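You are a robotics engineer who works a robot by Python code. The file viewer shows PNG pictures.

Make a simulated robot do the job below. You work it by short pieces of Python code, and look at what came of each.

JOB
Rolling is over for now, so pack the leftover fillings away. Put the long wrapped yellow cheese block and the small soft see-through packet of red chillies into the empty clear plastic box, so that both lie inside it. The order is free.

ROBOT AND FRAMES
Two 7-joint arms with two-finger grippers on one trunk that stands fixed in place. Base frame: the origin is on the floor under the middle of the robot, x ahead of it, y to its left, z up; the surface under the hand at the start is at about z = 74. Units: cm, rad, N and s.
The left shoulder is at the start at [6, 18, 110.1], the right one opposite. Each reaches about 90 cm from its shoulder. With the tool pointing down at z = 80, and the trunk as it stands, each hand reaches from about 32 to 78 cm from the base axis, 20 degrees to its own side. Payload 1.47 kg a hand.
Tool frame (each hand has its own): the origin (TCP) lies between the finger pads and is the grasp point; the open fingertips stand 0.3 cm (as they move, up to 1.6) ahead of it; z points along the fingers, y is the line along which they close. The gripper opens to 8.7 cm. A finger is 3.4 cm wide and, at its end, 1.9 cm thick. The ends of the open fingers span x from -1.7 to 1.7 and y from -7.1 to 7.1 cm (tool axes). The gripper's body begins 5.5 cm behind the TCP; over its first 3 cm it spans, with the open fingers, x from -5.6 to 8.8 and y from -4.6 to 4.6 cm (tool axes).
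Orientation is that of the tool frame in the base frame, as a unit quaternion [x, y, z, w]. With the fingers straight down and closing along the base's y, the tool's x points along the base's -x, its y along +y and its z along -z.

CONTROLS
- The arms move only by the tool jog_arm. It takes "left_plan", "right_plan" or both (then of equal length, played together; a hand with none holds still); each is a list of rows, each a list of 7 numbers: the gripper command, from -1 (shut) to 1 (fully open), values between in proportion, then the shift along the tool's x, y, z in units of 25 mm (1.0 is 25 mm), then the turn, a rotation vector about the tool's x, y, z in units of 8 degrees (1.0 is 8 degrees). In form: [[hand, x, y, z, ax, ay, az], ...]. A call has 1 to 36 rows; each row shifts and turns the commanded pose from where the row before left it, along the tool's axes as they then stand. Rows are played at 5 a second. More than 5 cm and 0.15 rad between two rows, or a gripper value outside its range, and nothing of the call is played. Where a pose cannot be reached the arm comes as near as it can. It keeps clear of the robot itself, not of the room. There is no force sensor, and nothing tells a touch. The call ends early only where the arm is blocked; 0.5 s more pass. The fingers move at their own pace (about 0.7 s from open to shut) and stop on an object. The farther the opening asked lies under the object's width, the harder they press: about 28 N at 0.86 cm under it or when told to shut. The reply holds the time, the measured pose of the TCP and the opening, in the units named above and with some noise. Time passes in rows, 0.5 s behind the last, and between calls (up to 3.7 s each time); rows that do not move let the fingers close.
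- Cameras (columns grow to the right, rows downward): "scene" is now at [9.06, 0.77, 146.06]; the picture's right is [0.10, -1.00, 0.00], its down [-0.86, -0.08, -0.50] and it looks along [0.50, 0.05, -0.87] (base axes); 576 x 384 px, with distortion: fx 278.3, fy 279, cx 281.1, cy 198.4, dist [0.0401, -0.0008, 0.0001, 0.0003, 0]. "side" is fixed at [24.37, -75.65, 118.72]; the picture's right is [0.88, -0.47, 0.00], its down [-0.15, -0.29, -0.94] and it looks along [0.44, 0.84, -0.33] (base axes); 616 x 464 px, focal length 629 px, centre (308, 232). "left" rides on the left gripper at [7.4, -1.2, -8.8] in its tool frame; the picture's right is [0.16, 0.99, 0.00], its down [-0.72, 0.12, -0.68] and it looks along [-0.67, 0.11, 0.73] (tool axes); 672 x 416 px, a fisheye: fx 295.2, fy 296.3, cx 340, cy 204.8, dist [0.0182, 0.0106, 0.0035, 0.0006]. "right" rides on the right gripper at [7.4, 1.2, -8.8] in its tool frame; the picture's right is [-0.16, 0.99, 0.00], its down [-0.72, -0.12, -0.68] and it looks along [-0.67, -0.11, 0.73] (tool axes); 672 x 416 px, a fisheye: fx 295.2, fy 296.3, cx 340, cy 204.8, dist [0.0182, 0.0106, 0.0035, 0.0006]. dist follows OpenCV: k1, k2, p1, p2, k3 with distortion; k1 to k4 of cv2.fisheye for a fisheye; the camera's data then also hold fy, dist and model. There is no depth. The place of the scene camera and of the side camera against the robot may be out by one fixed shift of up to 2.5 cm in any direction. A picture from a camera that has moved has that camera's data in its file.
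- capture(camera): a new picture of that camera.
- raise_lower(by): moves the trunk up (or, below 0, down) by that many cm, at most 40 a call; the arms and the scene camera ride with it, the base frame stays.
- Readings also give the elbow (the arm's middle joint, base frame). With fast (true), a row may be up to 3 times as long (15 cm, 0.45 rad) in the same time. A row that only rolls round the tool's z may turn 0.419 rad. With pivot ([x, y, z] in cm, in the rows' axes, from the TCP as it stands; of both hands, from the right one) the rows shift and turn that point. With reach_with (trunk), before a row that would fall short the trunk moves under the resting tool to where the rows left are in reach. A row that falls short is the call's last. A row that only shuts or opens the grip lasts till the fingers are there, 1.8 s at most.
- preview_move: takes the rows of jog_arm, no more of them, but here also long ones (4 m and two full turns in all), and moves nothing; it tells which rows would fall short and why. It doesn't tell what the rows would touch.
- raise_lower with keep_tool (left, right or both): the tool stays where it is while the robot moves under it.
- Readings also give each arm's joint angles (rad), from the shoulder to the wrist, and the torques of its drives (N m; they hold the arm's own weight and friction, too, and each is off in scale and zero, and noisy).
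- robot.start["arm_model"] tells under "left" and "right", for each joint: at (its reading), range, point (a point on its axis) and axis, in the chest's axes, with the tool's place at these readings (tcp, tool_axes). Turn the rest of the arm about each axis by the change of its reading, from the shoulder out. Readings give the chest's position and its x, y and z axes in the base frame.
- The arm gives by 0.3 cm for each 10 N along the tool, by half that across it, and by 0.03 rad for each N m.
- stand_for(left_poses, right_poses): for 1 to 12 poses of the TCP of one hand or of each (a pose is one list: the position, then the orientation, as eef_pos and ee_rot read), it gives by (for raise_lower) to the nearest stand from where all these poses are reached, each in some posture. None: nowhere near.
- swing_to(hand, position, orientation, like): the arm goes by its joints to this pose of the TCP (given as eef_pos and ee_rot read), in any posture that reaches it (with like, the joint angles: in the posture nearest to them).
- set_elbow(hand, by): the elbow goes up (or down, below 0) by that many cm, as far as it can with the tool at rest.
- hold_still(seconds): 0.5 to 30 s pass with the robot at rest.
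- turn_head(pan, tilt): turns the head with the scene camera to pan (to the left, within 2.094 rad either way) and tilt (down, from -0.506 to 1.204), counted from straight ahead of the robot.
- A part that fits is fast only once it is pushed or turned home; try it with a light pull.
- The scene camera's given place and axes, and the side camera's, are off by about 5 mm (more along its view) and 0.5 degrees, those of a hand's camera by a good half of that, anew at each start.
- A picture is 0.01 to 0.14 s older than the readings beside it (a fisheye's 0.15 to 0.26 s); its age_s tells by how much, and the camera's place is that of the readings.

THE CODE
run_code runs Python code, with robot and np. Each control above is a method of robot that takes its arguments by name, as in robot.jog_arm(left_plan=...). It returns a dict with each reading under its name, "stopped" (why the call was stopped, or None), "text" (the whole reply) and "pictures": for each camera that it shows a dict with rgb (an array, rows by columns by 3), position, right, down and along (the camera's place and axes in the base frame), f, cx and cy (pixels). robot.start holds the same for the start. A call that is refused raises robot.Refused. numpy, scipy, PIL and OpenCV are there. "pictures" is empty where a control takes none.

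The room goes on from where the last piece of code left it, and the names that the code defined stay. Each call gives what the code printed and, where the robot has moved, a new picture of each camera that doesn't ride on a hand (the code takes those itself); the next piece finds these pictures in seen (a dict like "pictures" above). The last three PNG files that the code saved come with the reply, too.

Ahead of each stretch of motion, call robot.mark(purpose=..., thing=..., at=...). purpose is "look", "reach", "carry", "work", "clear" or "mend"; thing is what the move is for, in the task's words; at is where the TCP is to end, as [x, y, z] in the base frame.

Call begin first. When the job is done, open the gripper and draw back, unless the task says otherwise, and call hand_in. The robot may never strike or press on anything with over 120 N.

Request:
begin()

```text
The code runs in /workdir/runs/start0.
time: 0.0
left_eef_pos: [55.32, 32.64, 102.23]
left_ee_rot: [0.0, 1.0, 0.0, 0.0]
left_finger_gap: 8.66
left_joint angles: [0.108, 0.48, -0.122, 1.66, -0.351, 0.96, -0.017]
left_joint torques: [-5.66, -18.64, 3.5, -6.64, 0.1, -0.03, -0.02]
left_elbow: [25.6, 30.9, 137.97]
right_eef_pos: [54.31, -18.29, 103.34]
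right_ee_rot: [-0.002, 1.0, 0.0, 0.001]
right_finger_gap: 8.69
right_joint angles: [-0.113, 0.482, -0.042, 1.785, -0.412, 0.944, 0.332]
right_joint torques: [-6.08, -15.37, 3.53, -7.61, 0.06, 0.1, 0.06]
right_elbow: [26.05, -26.32, 139.5]
trunk travel left (down, up): [-10.0, 13.0]
chest position: [3.06, -0.03, 110.0]
chest axes: [[1.0, 0.0004, 0.0], [-0.0004, 1.0, 0.0], [0.0, 0.0, 1.0]]
head pan, tilt: [0.096, 1.045]
at 0 s; pictures: scene, side
```

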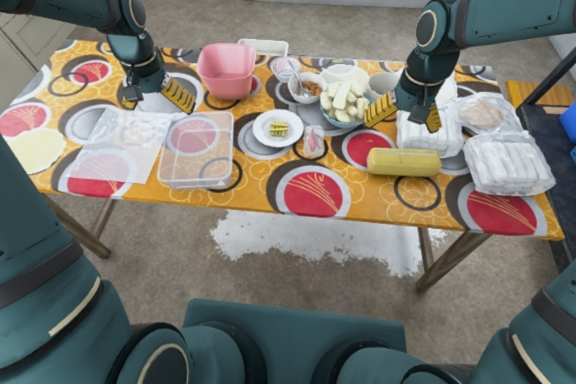

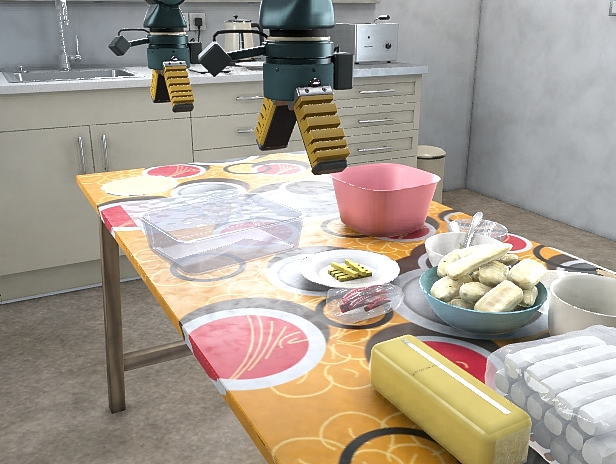

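```python
from PIL import Image
import cv2
print(robot.start.keys())
P={}
for c in ['scene','side','left','right']:
    r=robot.capture(camera=c)
    p=r['pictures'][c]; P[c]=p
    print(c,{k:v for k,v in p.items() if k!='rgb'})
def save(img,name,s=1,box=None):
    a=img if box is None else img[box[1]:box[3],box[0]:box[2]]
    a=cv2.resize(np.ascontiguousarray(a),None,fx=s,fy=s,interpolation=cv2.INTER_CUBIC)
    Image.fromarray(a).save(name)
save(P['scene']['rgb'],'scene.png',3,(60,20,576,260))
save(P['left']['rgb'],'left.png',2)
save(P['right']['rgb'],'right.png',2)
print(robot.start['arm_model'])
```

```text
dict_keys(['stopped', 'text', 'time', 'left_eef_pos', 'left_ee_rot', 'left_finger_gap', 'left_joint angles', 'left_joint torques', 'left_elbow', 'right_eef_pos', 'right_ee_rot', 'right_finger_gap', 'right_joint angles', 'right_joint torques', 'right_elbow', 'trunk travel left (down, up)', 'chest position', 'chest axes', 'head pan, tilt', 'pictures', 'arm_model'])
scene {'position': array([  9.06,   0.77, 146.06]), 'right': array([ 0.0958, -0.9954,  0.    ]), 'down': array([-0.8614, -0.0829, -0.5011]), 'along': array([ 0.4988,  0.048 , -0.8654]), 'f': 278.3, 'cx': 281.1, 'cy': 198.4, 'fy': 279.0, 'dist': array([ 0.0401, -0.0008,  0.0001,  0.0003,  0.    ]), 'model': 'radial', 'age_s': 0.109}
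side {'position': array([ 24.37, -75.65, 118.72]), 'right': array([ 0.8846, -0.4664,  0.    ]), 'down': array([-0.1531, -0.2904, -0.9446]), 'along': array([ 0.4406,  0.8355, -0.3283]), 'f': 628.9, 'cx': 308.0, 'cy': 232.0, 'age_s': 0.135}
left {'position': array([ 48.08,  31.52, 111.22]), 'right': array([-0.1574,  0.9875, -0.0014]), 'down': array([0.7227, 0.1162, 0.6813]), 'along': array([ 0.673 ,  0.1062, -0.732 ]), 'f': 295.2, 'cx': 340.0, 'cy': 204.8, 'fy': 296.3, 'dist': array([0.0182, 0.0106, 0.0035, 0.0006]), 'model': 'fisheye', 'age_s': 0.192}
right {'position': array([ 46.84, -17.09, 112.23]), 'right': array([1.561e-01, 9.878e-01, 9.000e-04]), 'down': array([ 0.7229, -0.1149,  0.6814]), 'along': array([ 0.6731, -0.1057, -0.7319]), 'f': 295.2, 'cx': 340.0, 'cy': 204.8, 'fy': 296.3, 'dist': array([0.0182, 0.0106, 0.0035, 0.0006]), 'model': 'fisheye', 'age_s': 0.194}
{'left': {'at': [0.10786, 0.47909, -0.12147, 1.65928, -0.35151, 0.95958, -0.01693], 'range': [[-2.25147, 2.25147], [-1.46608, 2.05949], [-2.56563, 2.56563], [0.03491, 2.56563], [-2.86234, 2.86234], [-2.00713, 2.00713], [-3.00197, 3.00197]], 'point': [[3.0, 12.29, -15.56], [3.0, 17.97, 0.0], [8.01, 21.8, 8.92], [22.92, 30.91, 27.83], [33.72, 32.39, 24.55], [52.43, 32.72, 11.44], [52.43, 32.72, 4.44]], 'axis': [[0.0, 0.3429, 0.9394], [-0.1077, 0.9339, -0.3409], [-0.4584, -0.3509, -0.8166], [-0.2138, 0.9353, -0.2819], [-0.8188, -0.0142, 0.5739], [-0.0174, 0.9998, 0.0], [0.0001, 0.0, 1.0]], 'slides': [False, False, False, False, False, False, False], 'tcp': [52.43, 32.72, -7.8], 'tool_axes': [[-1.0, -0.0004, 0.0001], [-0.0004, 1.0, 0.0], [-0.0001, 0.0, -1.0]]}, 'right': {'at': [-0.11414, 0.48154, -0.04136, 1.78565, -0.41103, 0.94457, 0.33126], 'range': [[-2.25147, 2.25147], [-1.46608, 2.05949], [-2.56563, 2.56563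], [0.03491, 2.56563], [-2.86234, 2.86234], [-2.00713, 2.00713], [-3.00197, 3.00197]], 'point': [[3.0, -12.29, -15.56], [3.0, -17.97, 0.0], [8.02, -20.75, 9.29], [23.07, -26.42, 29.41], [33.7, -24.35, 25.9], [51.2, -18.31, 12.51], [51.2, -18.31, 5.51]], 'axis': [[0.0, 0.3429, -0.9394], [-0.1139, 0.9333, 0.3407], [0.4601, -0.2544, 0.8507], [-0.0773, 0.943, 0.3238], [0.7661, 0.264, -0.586], [-0.3258, 0.9454, 0.0], [0.0, 0.0, -1.0]], 'slides': [False, False, False, False, False, False, False], 'tcp': [51.2, -18.31, -6.73], 'tool_axes': [[-1.0, -0.0005, 0.0], [-0.0005, 1.0, 0.0], [0.0, 0.0, -1.0]]}}
at 0 s; pictures: scene.png, left.png, right.png
```

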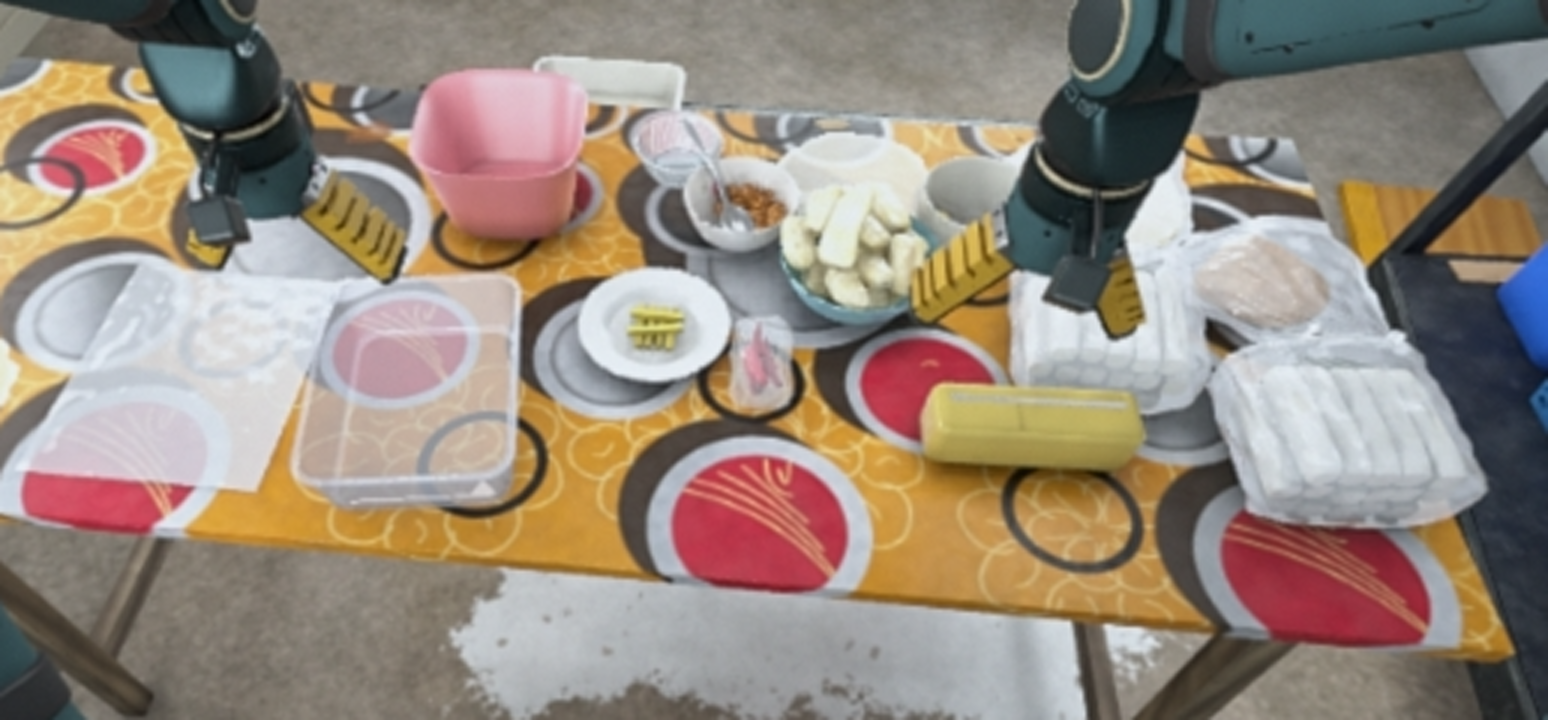

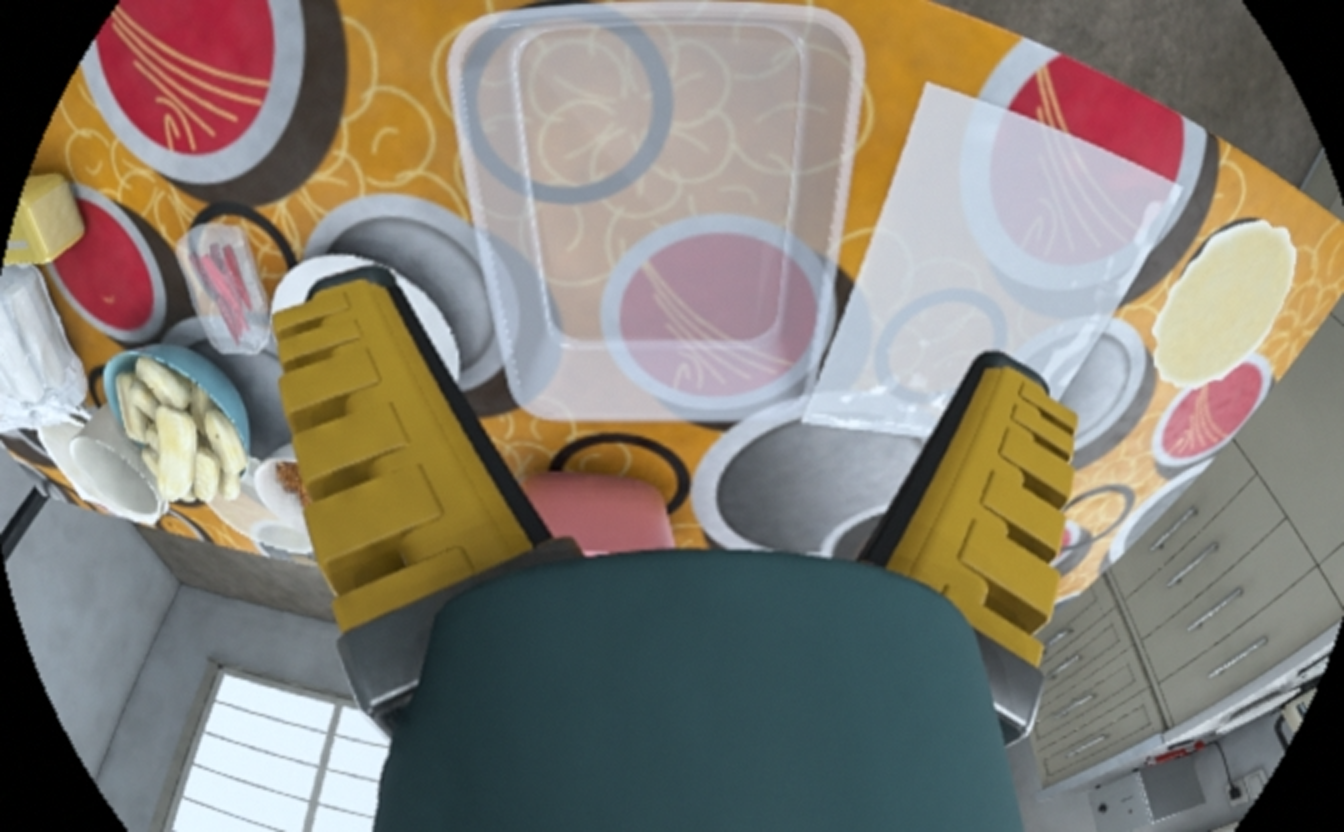

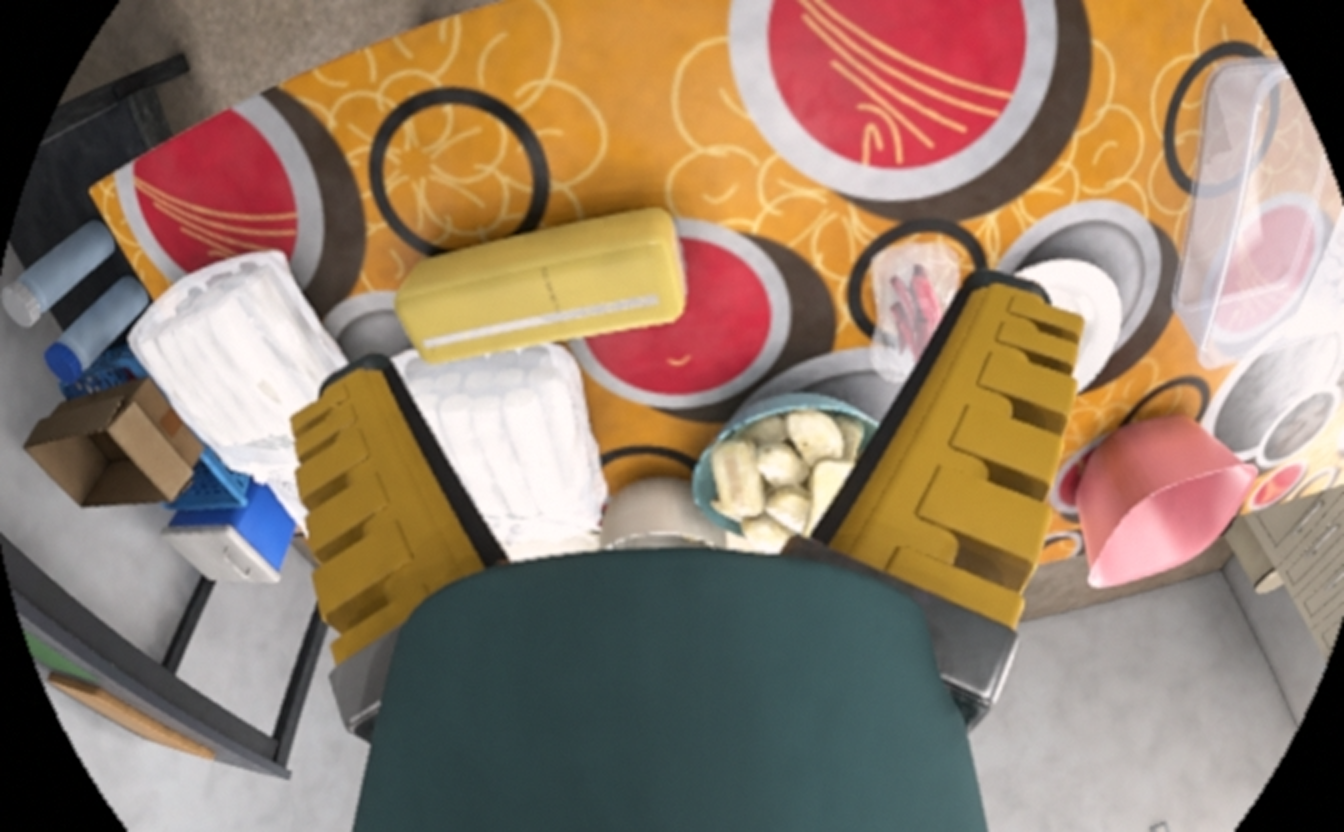

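```python
from scipy.spatial.transform import Rotation as Rot
def Rcam(p): return np.stack([p['right'],p['down'],p['along']])
def Kmat(p): return np.array([[p['f'],0,p['cx']],[0,p.get('fy',p['f']),p['cy']],[0,0,1.]])
def proj(p,X):
    X=np.asarray(X,float); sh=X.shape[:-1]
    c=(X.reshape(-1,3)-p['position'])@Rcam(p).T
    m=p.get('model')
    if m=='fisheye':
        r=np.hypot(c[:,0],c[:,1]); th=np.arctan2(r,c[:,2]); k=p['dist']
        td=th*(1+k[0]*th**2+k[1]*th**4+k[2]*th**6+k[3]*th**8)
        x=c[:,0]/np.maximum(r,1e-9)*td; y=c[:,1]/np.maximum(r,1e-9)*td
    else:
        x=c[:,0]/c[:,2]; y=c[:,1]/c[:,2]
        if m=='radial':
            k1,k2,p1,p2,k3=p['dist']; r2=x*x+y*y; s=1+k1*r2+k2*r2**2+k3*r2**3
            x,y=x*s+2*p1*x*y+p2*(r2+2*x*x), y*s+p1*(r2+2*y*y)+2*p2*x*y
    return np.stack([x*p['f']+p['cx'],y*p.get('fy',p['f'])+p['cy']],-1).reshape(*sh,2)
def ray(p,uv):
    u,v=uv; x=(u-p['cx'])/p['f']; y=(v-p['cy'])/p.get('fy',p['f']); m=p.get('model')
    if m=='fisheye':
        td=np.hypot(x,y); th=td; k=p['dist']
        for _ in range(30): th=td/(1+k[0]*th**2+k[1]*th**4+k[2]*th**6+k[3]*th**8)
        d=np.array([x/td*np.sin(th),y/td*np.sin(th),np.cos(th)])
    elif m=='radial':
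        q=cv2.undistortPoints(np.array([[[u,v]]],float),Kmat(p),np.array(p['dist'],float))[0,0]; d=np.array([q[0],q[1],1])
    else: d=np.array([x,y,1])
    d=Rcam(p).T@d
    return d/np.linalg.norm(d)
def hit(p,uv,z):
    d=ray(p,uv); return p['position']+d*(z-p['position'][2])/d[2]
def tri(obs):
    A=np.zeros((3,3));b=np.zeros(3)
    for p,uv in obs:
        d=ray(p,uv);M=np.eye(3)-np.outer(d,d);A+=M;b+=M@p['position']
    X=np.linalg.solve(A,b)
    return X,[round(float(np.linalg.norm(np.cross(X-p['position'],ray(p,uv)))),2) for p,uv in obs]
def ortho(p,z,xr=(30,85),yr=(-60,60),s=12,grid=True):
    xs=np.arange(xr[1],xr[0],-1/s); ys=np.arange(yr[1],yr[0],-1/s)
    Y,X=np.meshgrid(ys,xs)
    uv=proj(p,np.stack([X,Y,np.full_like(X,z)],-1)).astype(np.float32)
    im=cv2.remap(np.ascontiguousarray(p['rgb']),uv[...,0],uv[...,1],cv2.INTER_CUBIC)
    if grid:
        o=im.copy()
        for x in range(int(np.ceil(xr[0]/5))*5,int(xr[1])+1,5):
            r=int((xr[1]-x)*s); cv2.line(o,(0,r),(im.shape[1],r),(0,0,255),1); cv2.putText(im,str(x),(0,r-2),0,0.45,(0,0,160),1);cv2.putText(o,str(x),(0,r-2),0,0.45,(0,0,160),1)
        for y in range(int(np.ceil(yr[0]/5))*5,int(yr[1])+1,5):
            c=int((yr[1]-y)*s); cv2.line(o,(c,0),(c,im.shape[0]),(0,0,255),1); cv2.putText(im,str(y),(c+2,12),0,0.45,(0,0,160),1);cv2.putText(o,str(y),(c+2,12),0,0.45,(0,0,160),1)
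        im=cv2.addWeighted(im,0.7,o,0.3,0)
    return im
for c in ['scene','left','right']:
    Image.fromarray(ortho(P[c],74)).save(f'o_{c}.png')
```

```text
at 0 s; pictures: o_scene.png, o_left.png, o_right.png
```

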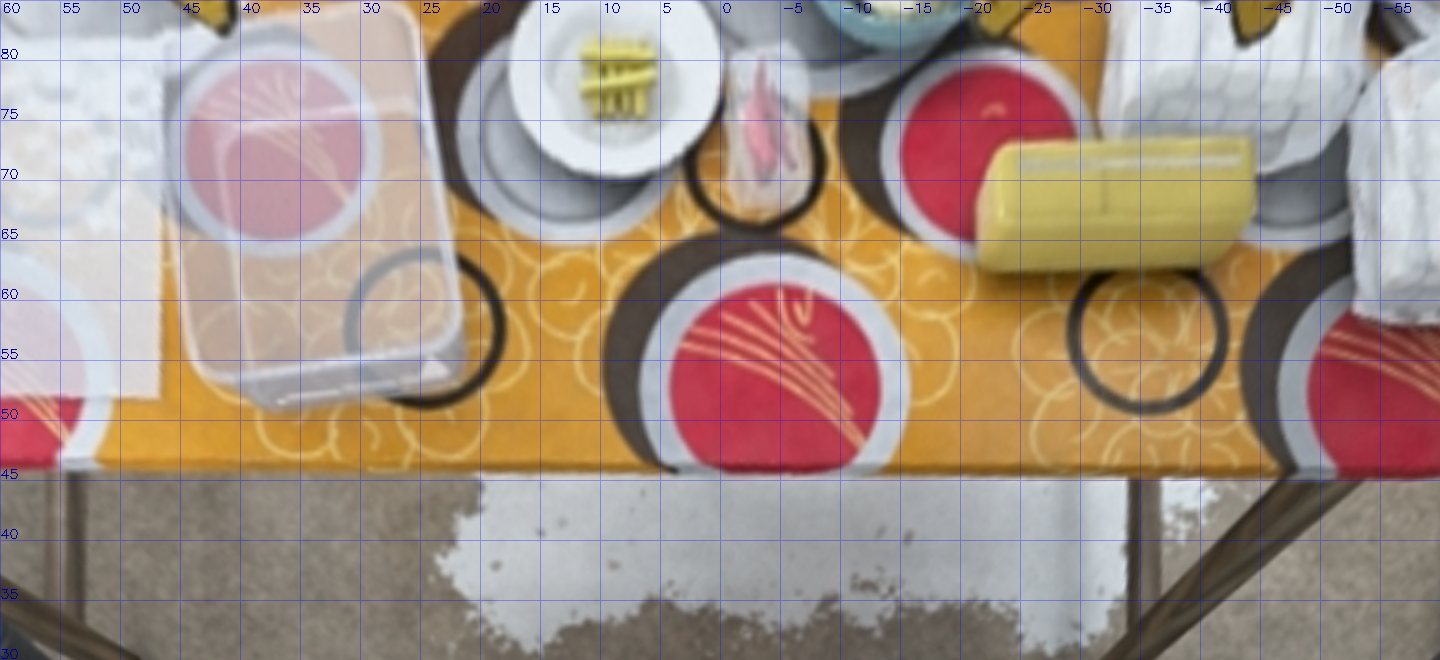

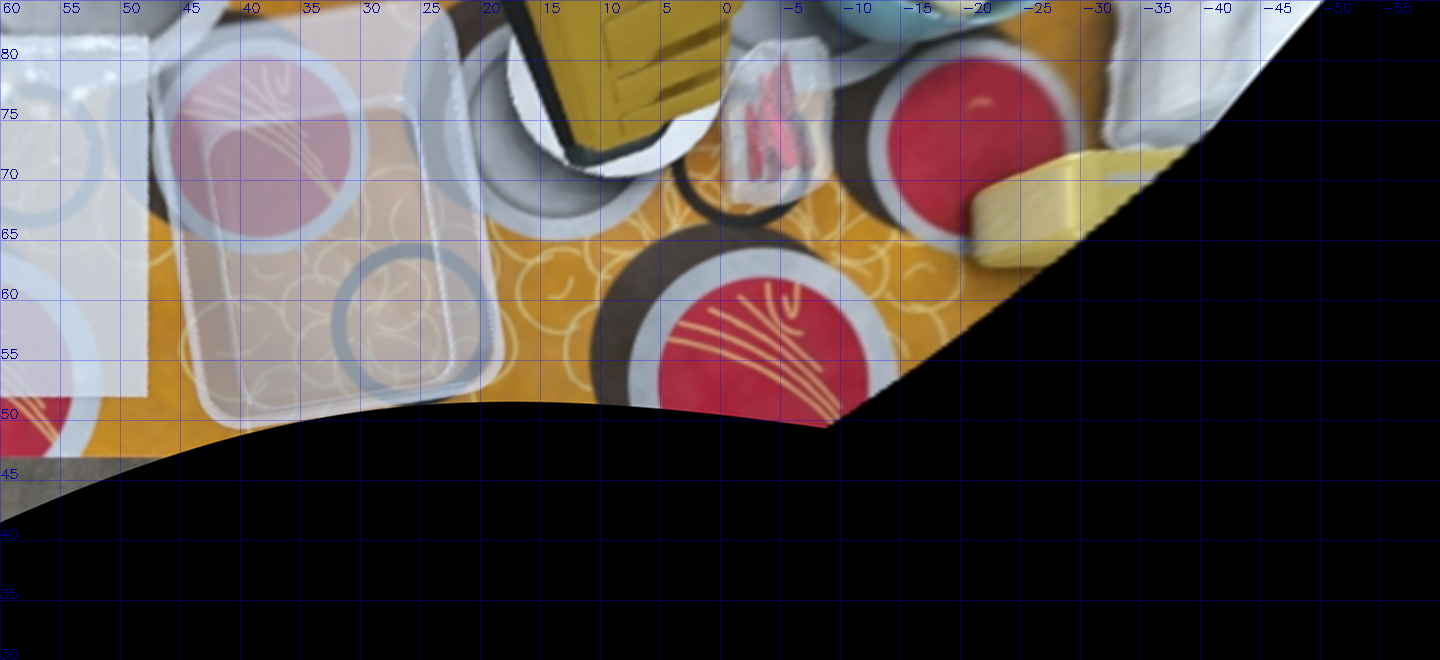

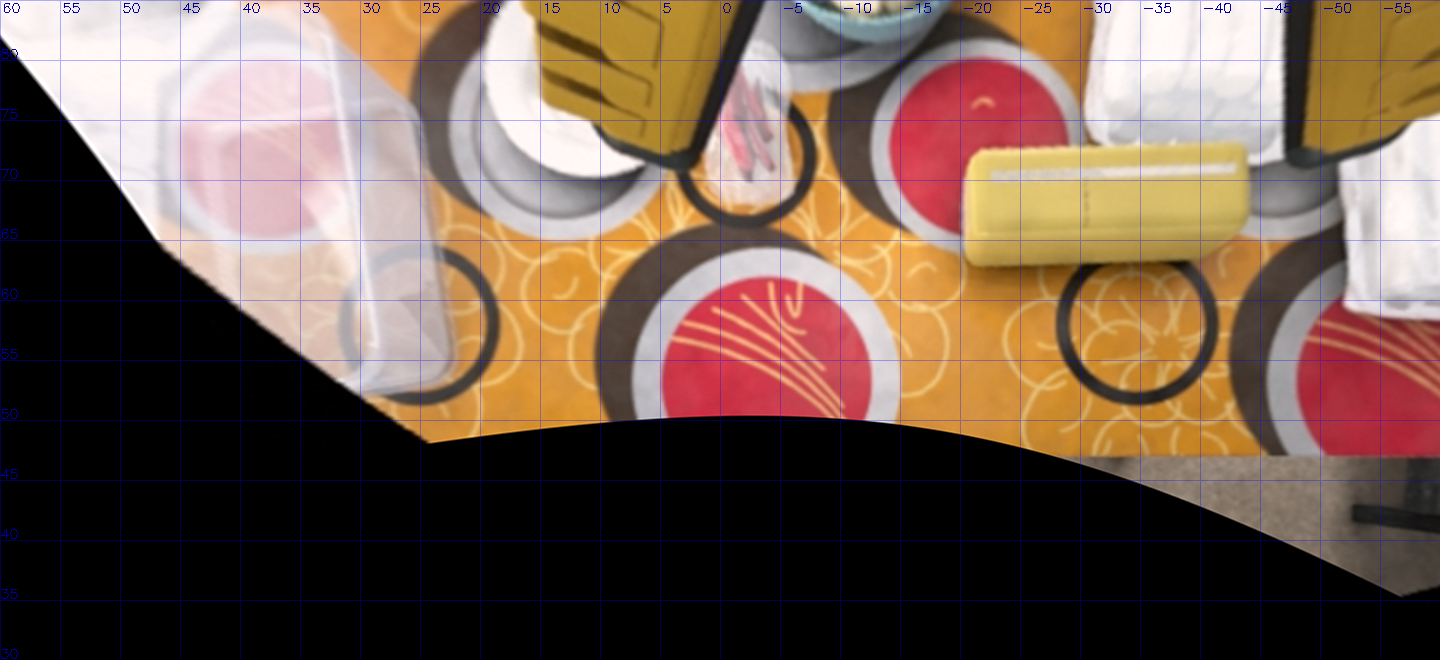

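```python
def zoom(p,box,s,step=10):
    a=p['rgb'][box[1]:box[3],box[0]:box[2]]
    a=cv2.resize(np.ascontiguousarray(a),None,fx=s,fy=s,interpolation=cv2.INTER_CUBIC)
    for u in range(int(np.ceil(box[0]/step))*step,box[2],step):
        x=int((u-box[0]+0.5)*s); cv2.line(a,(x,0),(x,8),(0,0,255),1); cv2.putText(a,str(u),(x-12,20),0,0.38,(0,0,255),1)
    for v in range(int(np.ceil(box[1]/step))*step,box[3],step):
        y=int((v-box[1]+0.5)*s); cv2.line(a,(0,y),(8,y),(0,0,255),1); cv2.putText(a,str(v),(10,y+4),0,0.38,(0,0,255),1)
    return a
Image.fromarray(zoom(P['side'],(290,240,616,464),4,20)).save('a.png')
Image.fromarray(zoom(P['right'],(170,80,520,230),4,20)).save('b.png')
Image.fromarray(zoom(P['side'],(110,160,410,330),4,20)).save('c.png')
```

```text
at 0 s; pictures: a.png, b.png, c.png
```

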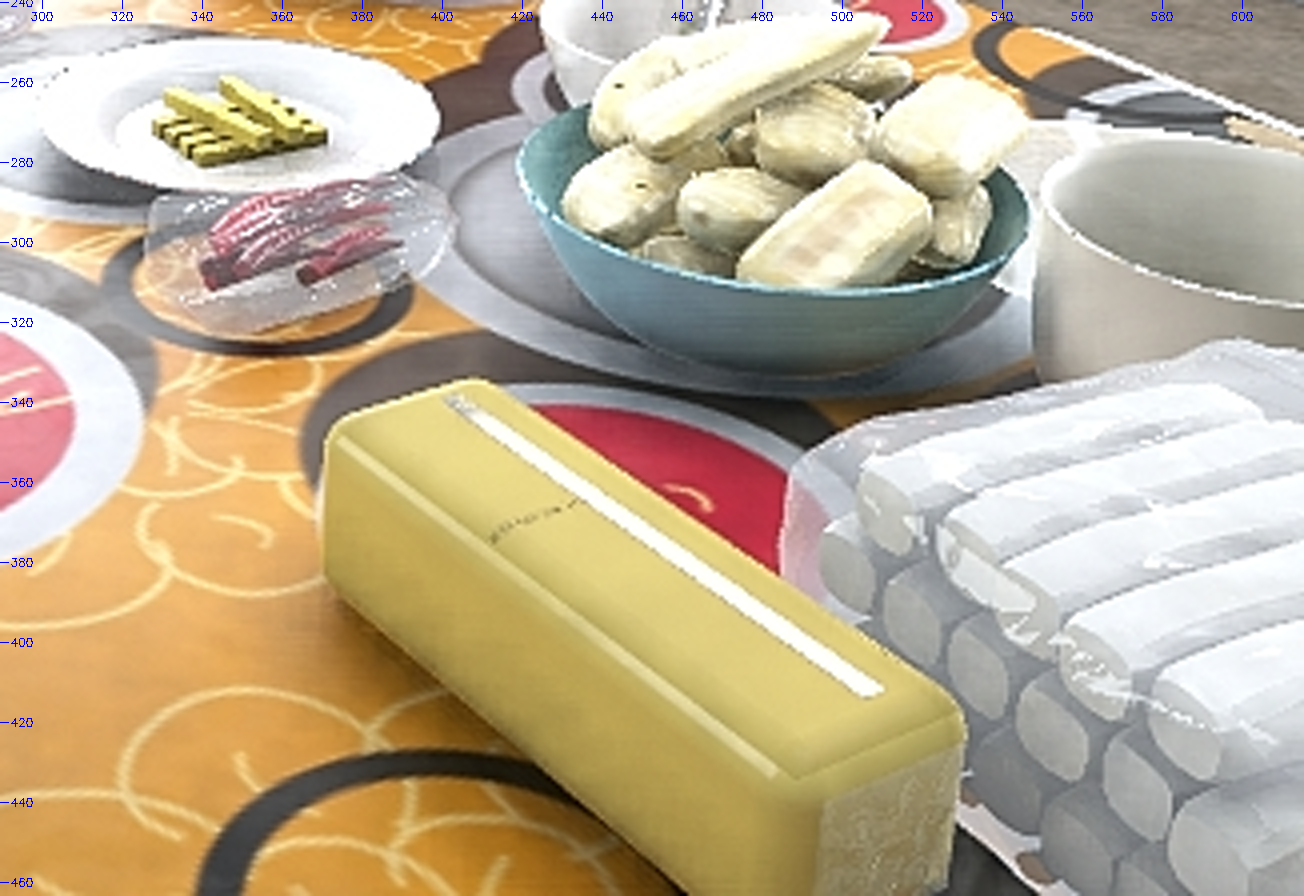

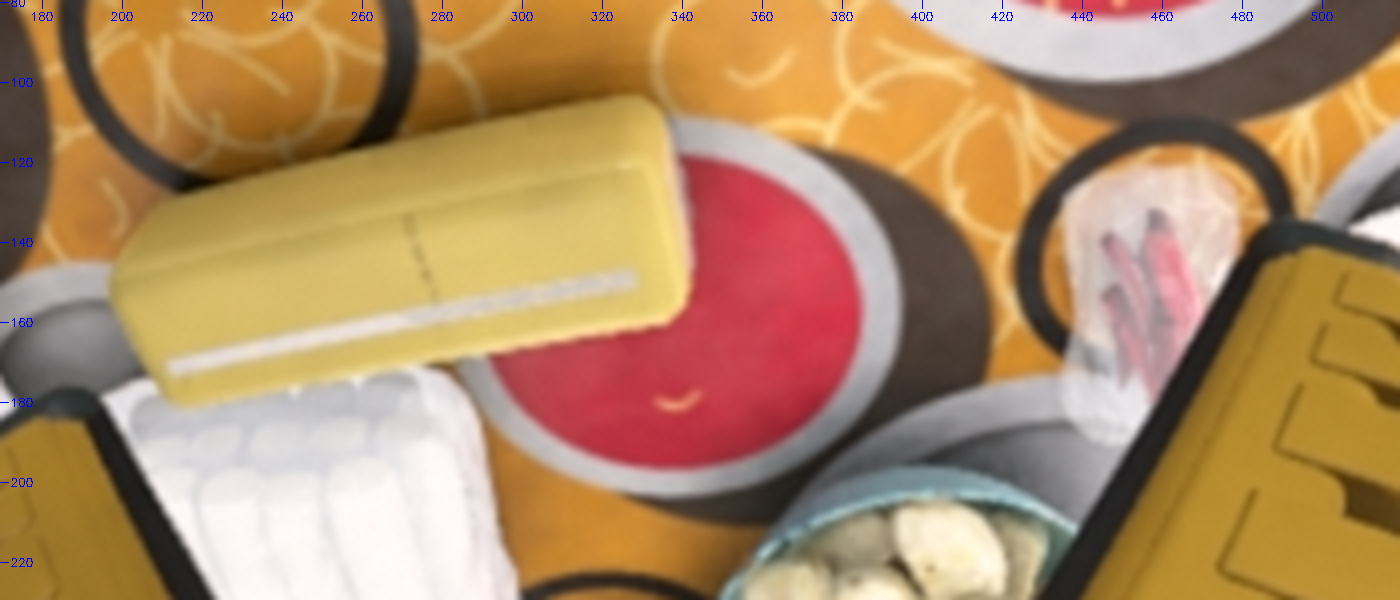

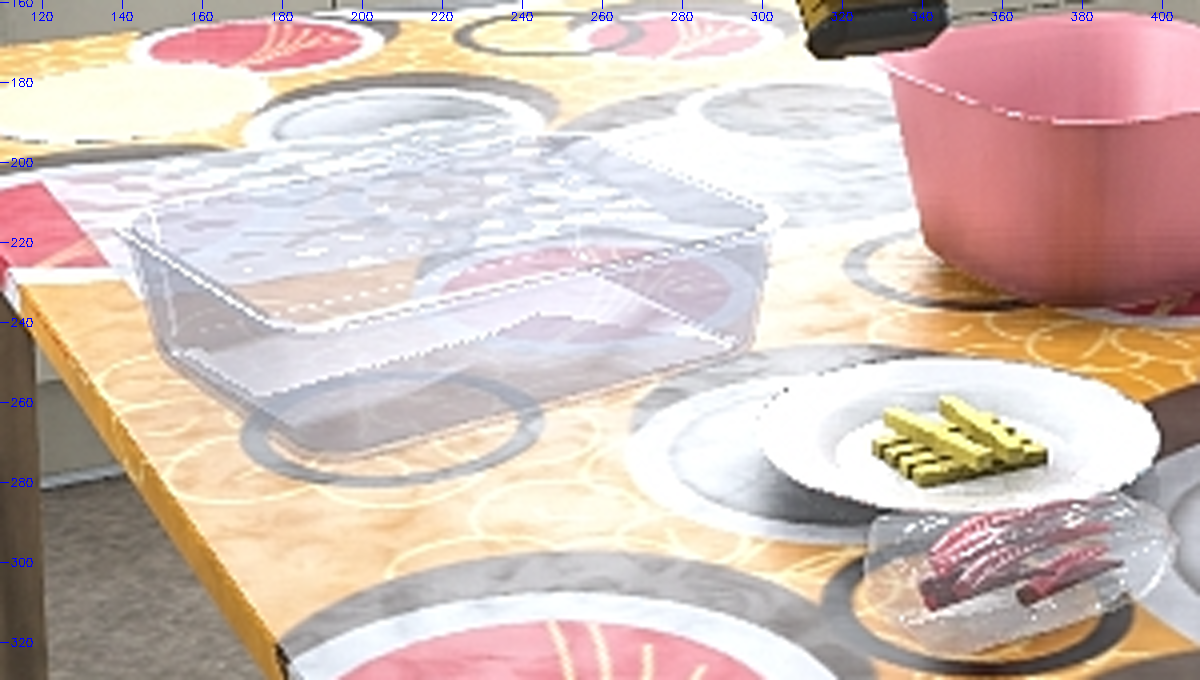

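```python
Image.fromarray(ortho(P['side'],74)).save('a.png')
# several captures averaged for less grain
def avg(c,n=5):
    ps=[robot.capture(camera=c)['pictures'][c] for _ in range(n)]
    p=dict(ps[0]); p['rgb']=np.mean([q['rgb'] for q in ps],0).astype(np.uint8)
    p['position']=np.mean([q['position'] for q in ps],0)
    for k in ['right','down','along']:
        v=np.mean([q[k] for q in ps],0); p[k]=v/np.linalg.norm(v)
    return p
for c in P: P[c]=avg(c)
print(P['left']['position'],P['right']['position'])
Image.fromarray(zoom(P['left'],(200,0,470,230),4,20)).save('b.png')
Image.fromarray(zoom(P['scene'],(140,90,350,200),6,10)).save('c.png')
```

```text
[ 48.08  31.52 111.22] [ 46.84 -17.09 112.23]
at 0 s; pictures: a.png, b.png, c.png
```

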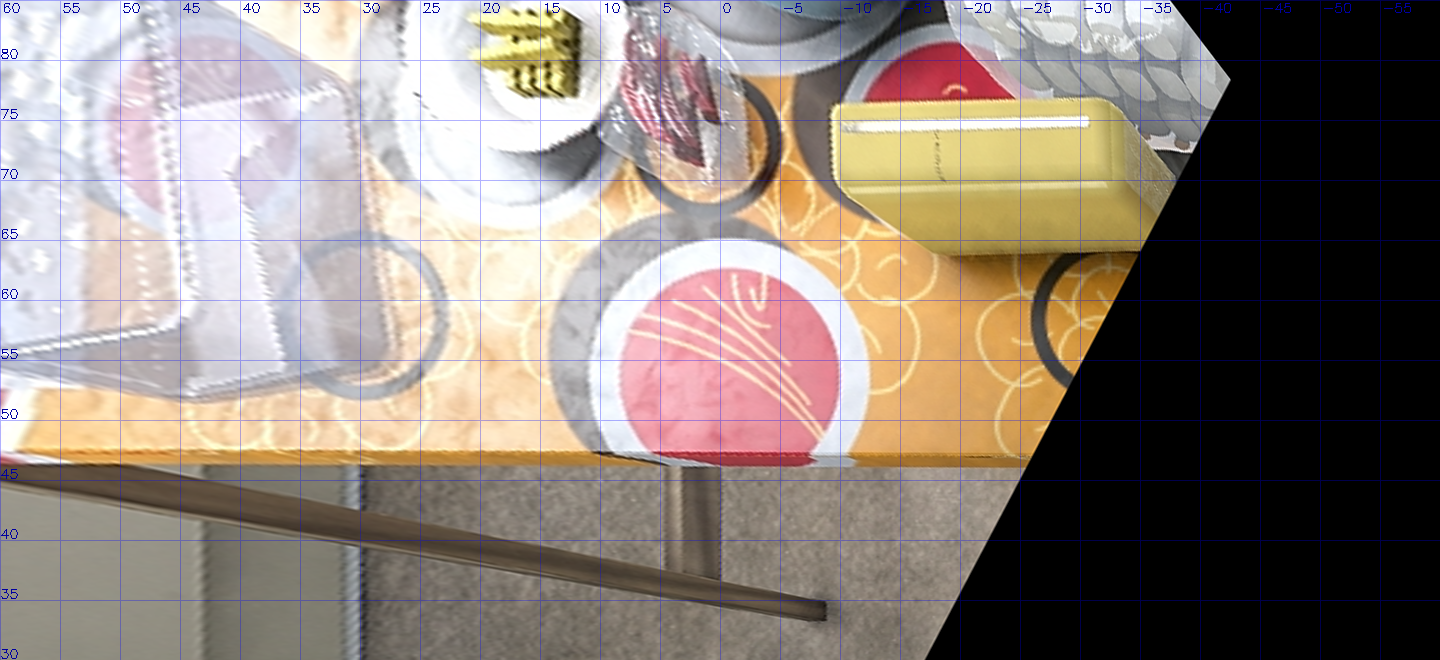

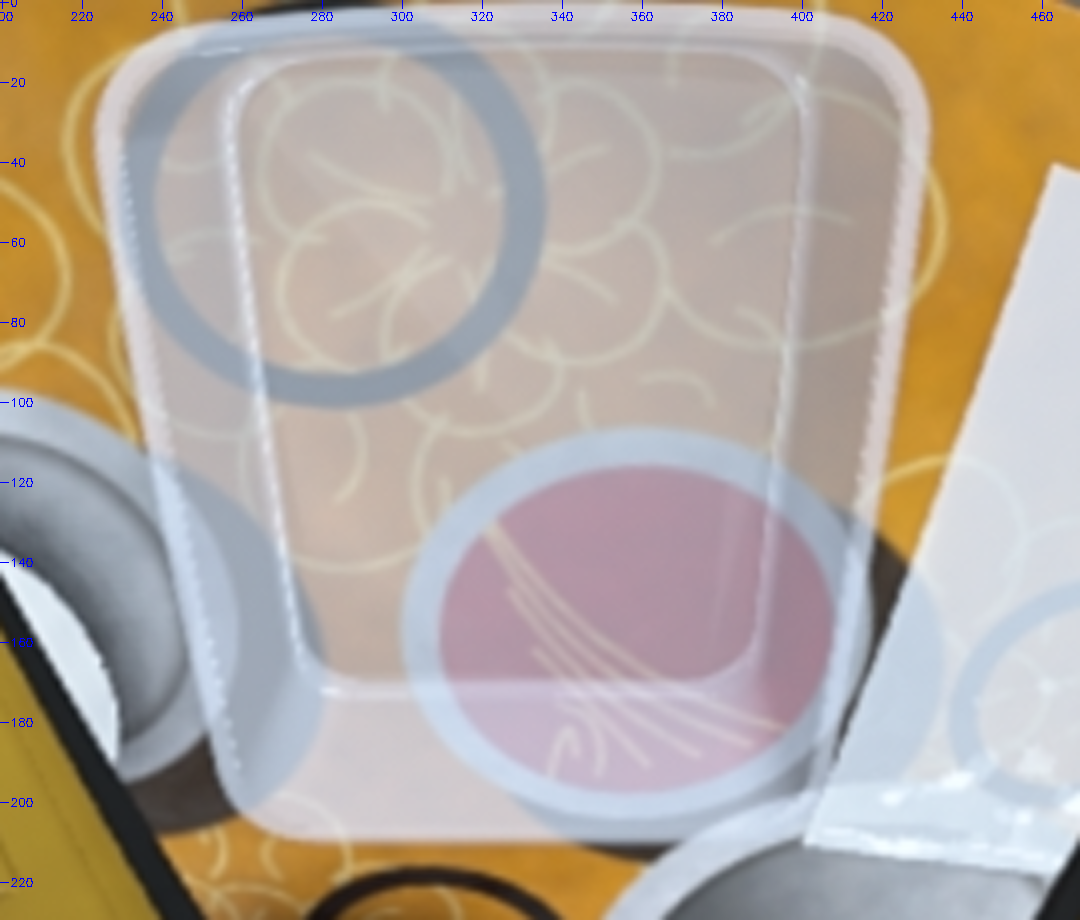

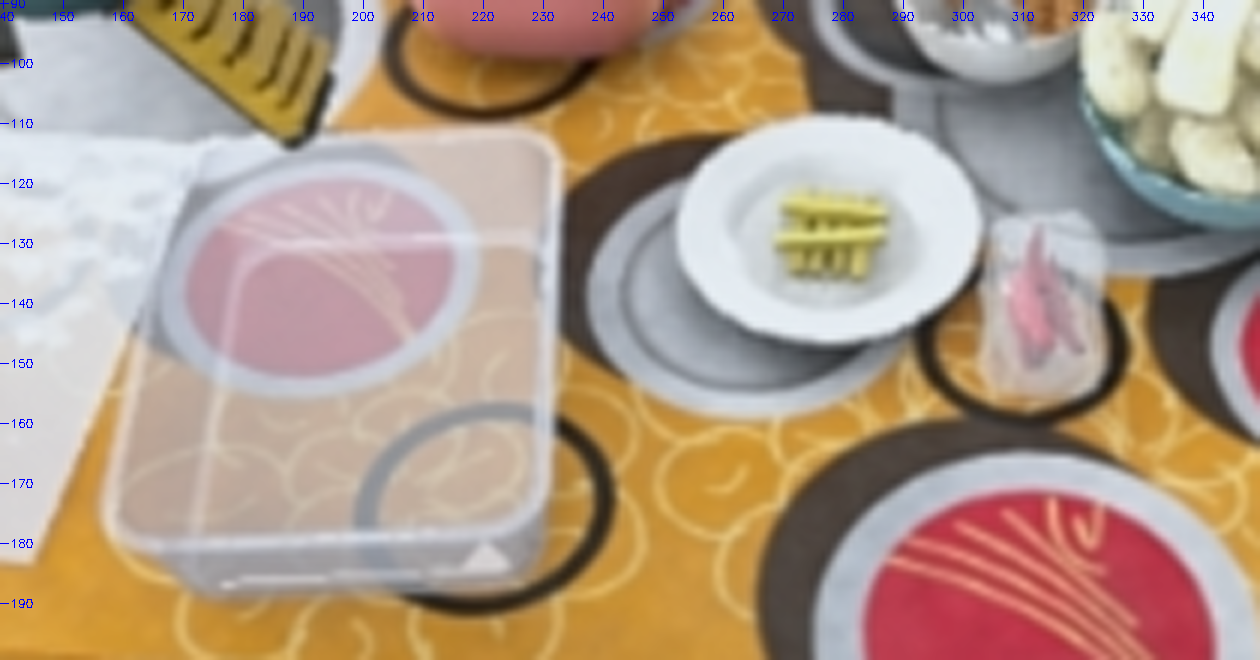

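```python
from scipy.optimize import least_squares
F=[{'scene':(993,108),'left':(980,101),'right':(983,102),'side':(955,89)},
{'scene':(425,328),'left':(412,325),'right':(419,325),'side':(362,315)},
{'scene':(774.5,388),'left':(763,383),'right':(767,382),'side':(729.5,378)},
{'scene':(1147.5,333.5),'right':(1137,324),'side':(1115,320)},
{'scene':(755.5,161.5),'left':(741,159),'right':(747,159),'side':(708.5,145)},
{'scene':(160,398),'left':(148,396)},
{'scene':(275,151),'left':(261,147)}]
obs=[]
for i,f in enumerate(F):
    for c,(col,row) in f.items():
        obs.append((i,c,proj(P[c],[85-row/12,60-col/12,74])))
cams=['scene','side','left','right']
def adj(p,d):
    q=dict(p); q['position']=p['position']+d[:3]; R=Rot.from_rotvec(d[3:]).as_matrix()
    for k in ['right','down','along']: q[k]=R@p[k]
    return q
# cheese stripe ends (3D)
S=[{'side':(402,340),'right':(328.5,149.5),'scene':(376.5,152.5)},{'side':(508.5,413),'right':(211.5,171.5),'scene':(436,155.5)}]
def res(v):
    z=v[0]; D={c:v[1+6*i:7+6*i] for i,c in enumerate(cams)}; Q={c:adj(P[c],D[c]) for c in cams}
    X=v[25:25+2*len(F)].reshape(-1,2); Y=v[25+2*len(F):].reshape(-1,3); r=[]
    for i,c,uv in obs: r+=list((proj(Q[c],[*X[i],z])-uv)/0.6)
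    for i,s in enumerate(S):
        for c,uv in s.items(): r+=list((proj(Q[c],Y[i])-uv)/1.0)
    for c in cams:
        r+=list(D[c][:3]/(1.5 if c in('scene','side') else 0.25))+list(D[c][3:]/(0.008 if c in('scene','side') else 0.004))
    return np.array(r)
v0=np.r_[74,np.zeros(24),np.array([[85-f['scene'][1]/12,60-f['scene'][0]/12] for f in F]).ravel(),[68,-22,80,68,-38,80]]
s=least_squares(res,v0); v=s.x
np.set_printoptions(precision=2,suppress=True,linewidth=150)
print('z',v[0],s.cost); 
DD={c:v[1+6*i:7+6*i] for i,c in enumerate(cams)}
for c in cams: print(c,DD[c][:3],np.degrees(DD[c][3:]))
print(v[25+2*len(F):].reshape(-1,3))
Q={c:adj(P[c],DD[c]) for c in cams}
ZT=v[0]
zc=v[-1]
Image.fromarray(np.vstack([np.hstack([ortho(Q[c],zc,(55,80),(-48,-12),18) for c in cs]) for cs in (['scene','side'],['left','right'])])).save('a.png')
```

```text
z 73.72462286451714 3.7819273137327643
scene [0.36 0.66 0.07] [-0.02  0.01  0.33]
side [ 0.55 -0.79 -1.06] [-0.3   0.02  0.09]
left [ 0.05 -0.02 -0.07] [ 0.03 -0.04 -0.02]
right [-0.08  0.02  0.1 ] [ 0.07 -0.03 -0.06]
[[ 66.75 -21.7   79.77]
 [ 67.13 -38.96  80.  ]]
at 0 s; pictures: a.png
```

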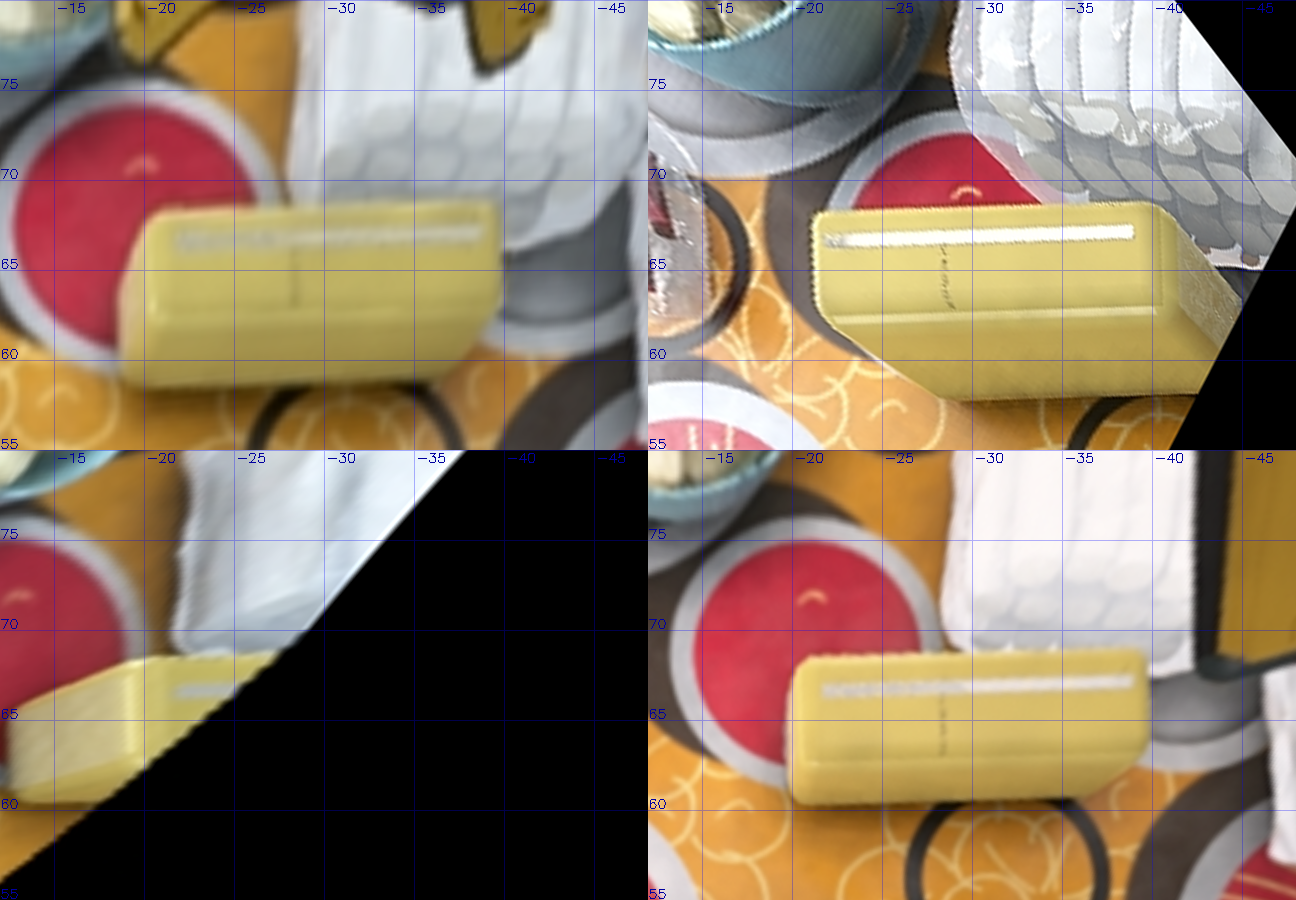

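```python
def pose(r,h): return np.array(r[h+'_eef_pos'],float),Rot.from_quat(r[h+'_ee_rot'])
def tool_ortho(p,T,xt,s=40,yr=(-10,10),zr=(-12,4)):
    ys=np.arange(yr[0],yr[1],1/s); zs=np.arange(zr[0],zr[1],1/s); Y,Z=np.meshgrid(ys,zs)
    X=T[1].apply(np.stack([np.full_like(Y,xt),Y,Z],-1).reshape(-1,3)).reshape(*Y.shape,3)+T[0]
    uv=proj(p,X).astype(np.float32); im=cv2.remap(np.ascontiguousarray(p['rgb']),uv[...,0],uv[...,1],cv2.INTER_CUBIC); o=im.copy()
    for y in range(yr[0],yr[1]): c=int((y-yr[0])*s); cv2.line(o,(c,0),(c,im.shape[0]),(0,0,255),1); cv2.putText(im,str(y),(c+2,12),0,0.45,(0,0,255),1)
    for z in range(zr[0],zr[1]): c=int((z-zr[0])*s); cv2.line(o,(0,c),(im.shape[1],c),(0,0,255),1); cv2.putText(im,str(z),(2,c-2),0,0.45,(0,0,255),1)
    return cv2.addWeighted(im,0.7,o,0.3,0)
TR=pose(robot.start,'right'); TL=pose(robot.start,'left')
Image.fromarray(np.hstack([tool_ortho(P['right'],TR,1.7),tool_ortho(Q['side'],TR,1.7)])).save('a.png')
Image.fromarray(zoom(P['side'],(130,0,380,190),5,20)).save('b.png')
Image.fromarray(np.vstack([np.hstack([ortho(Q[c],81,(47,82),(16,48),16) for c in cs]) for cs in (['scene','side'],['left','right'])])).save('c.png')
```

```text
at 0 s; pictures: a.png, b.png, c.png
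```

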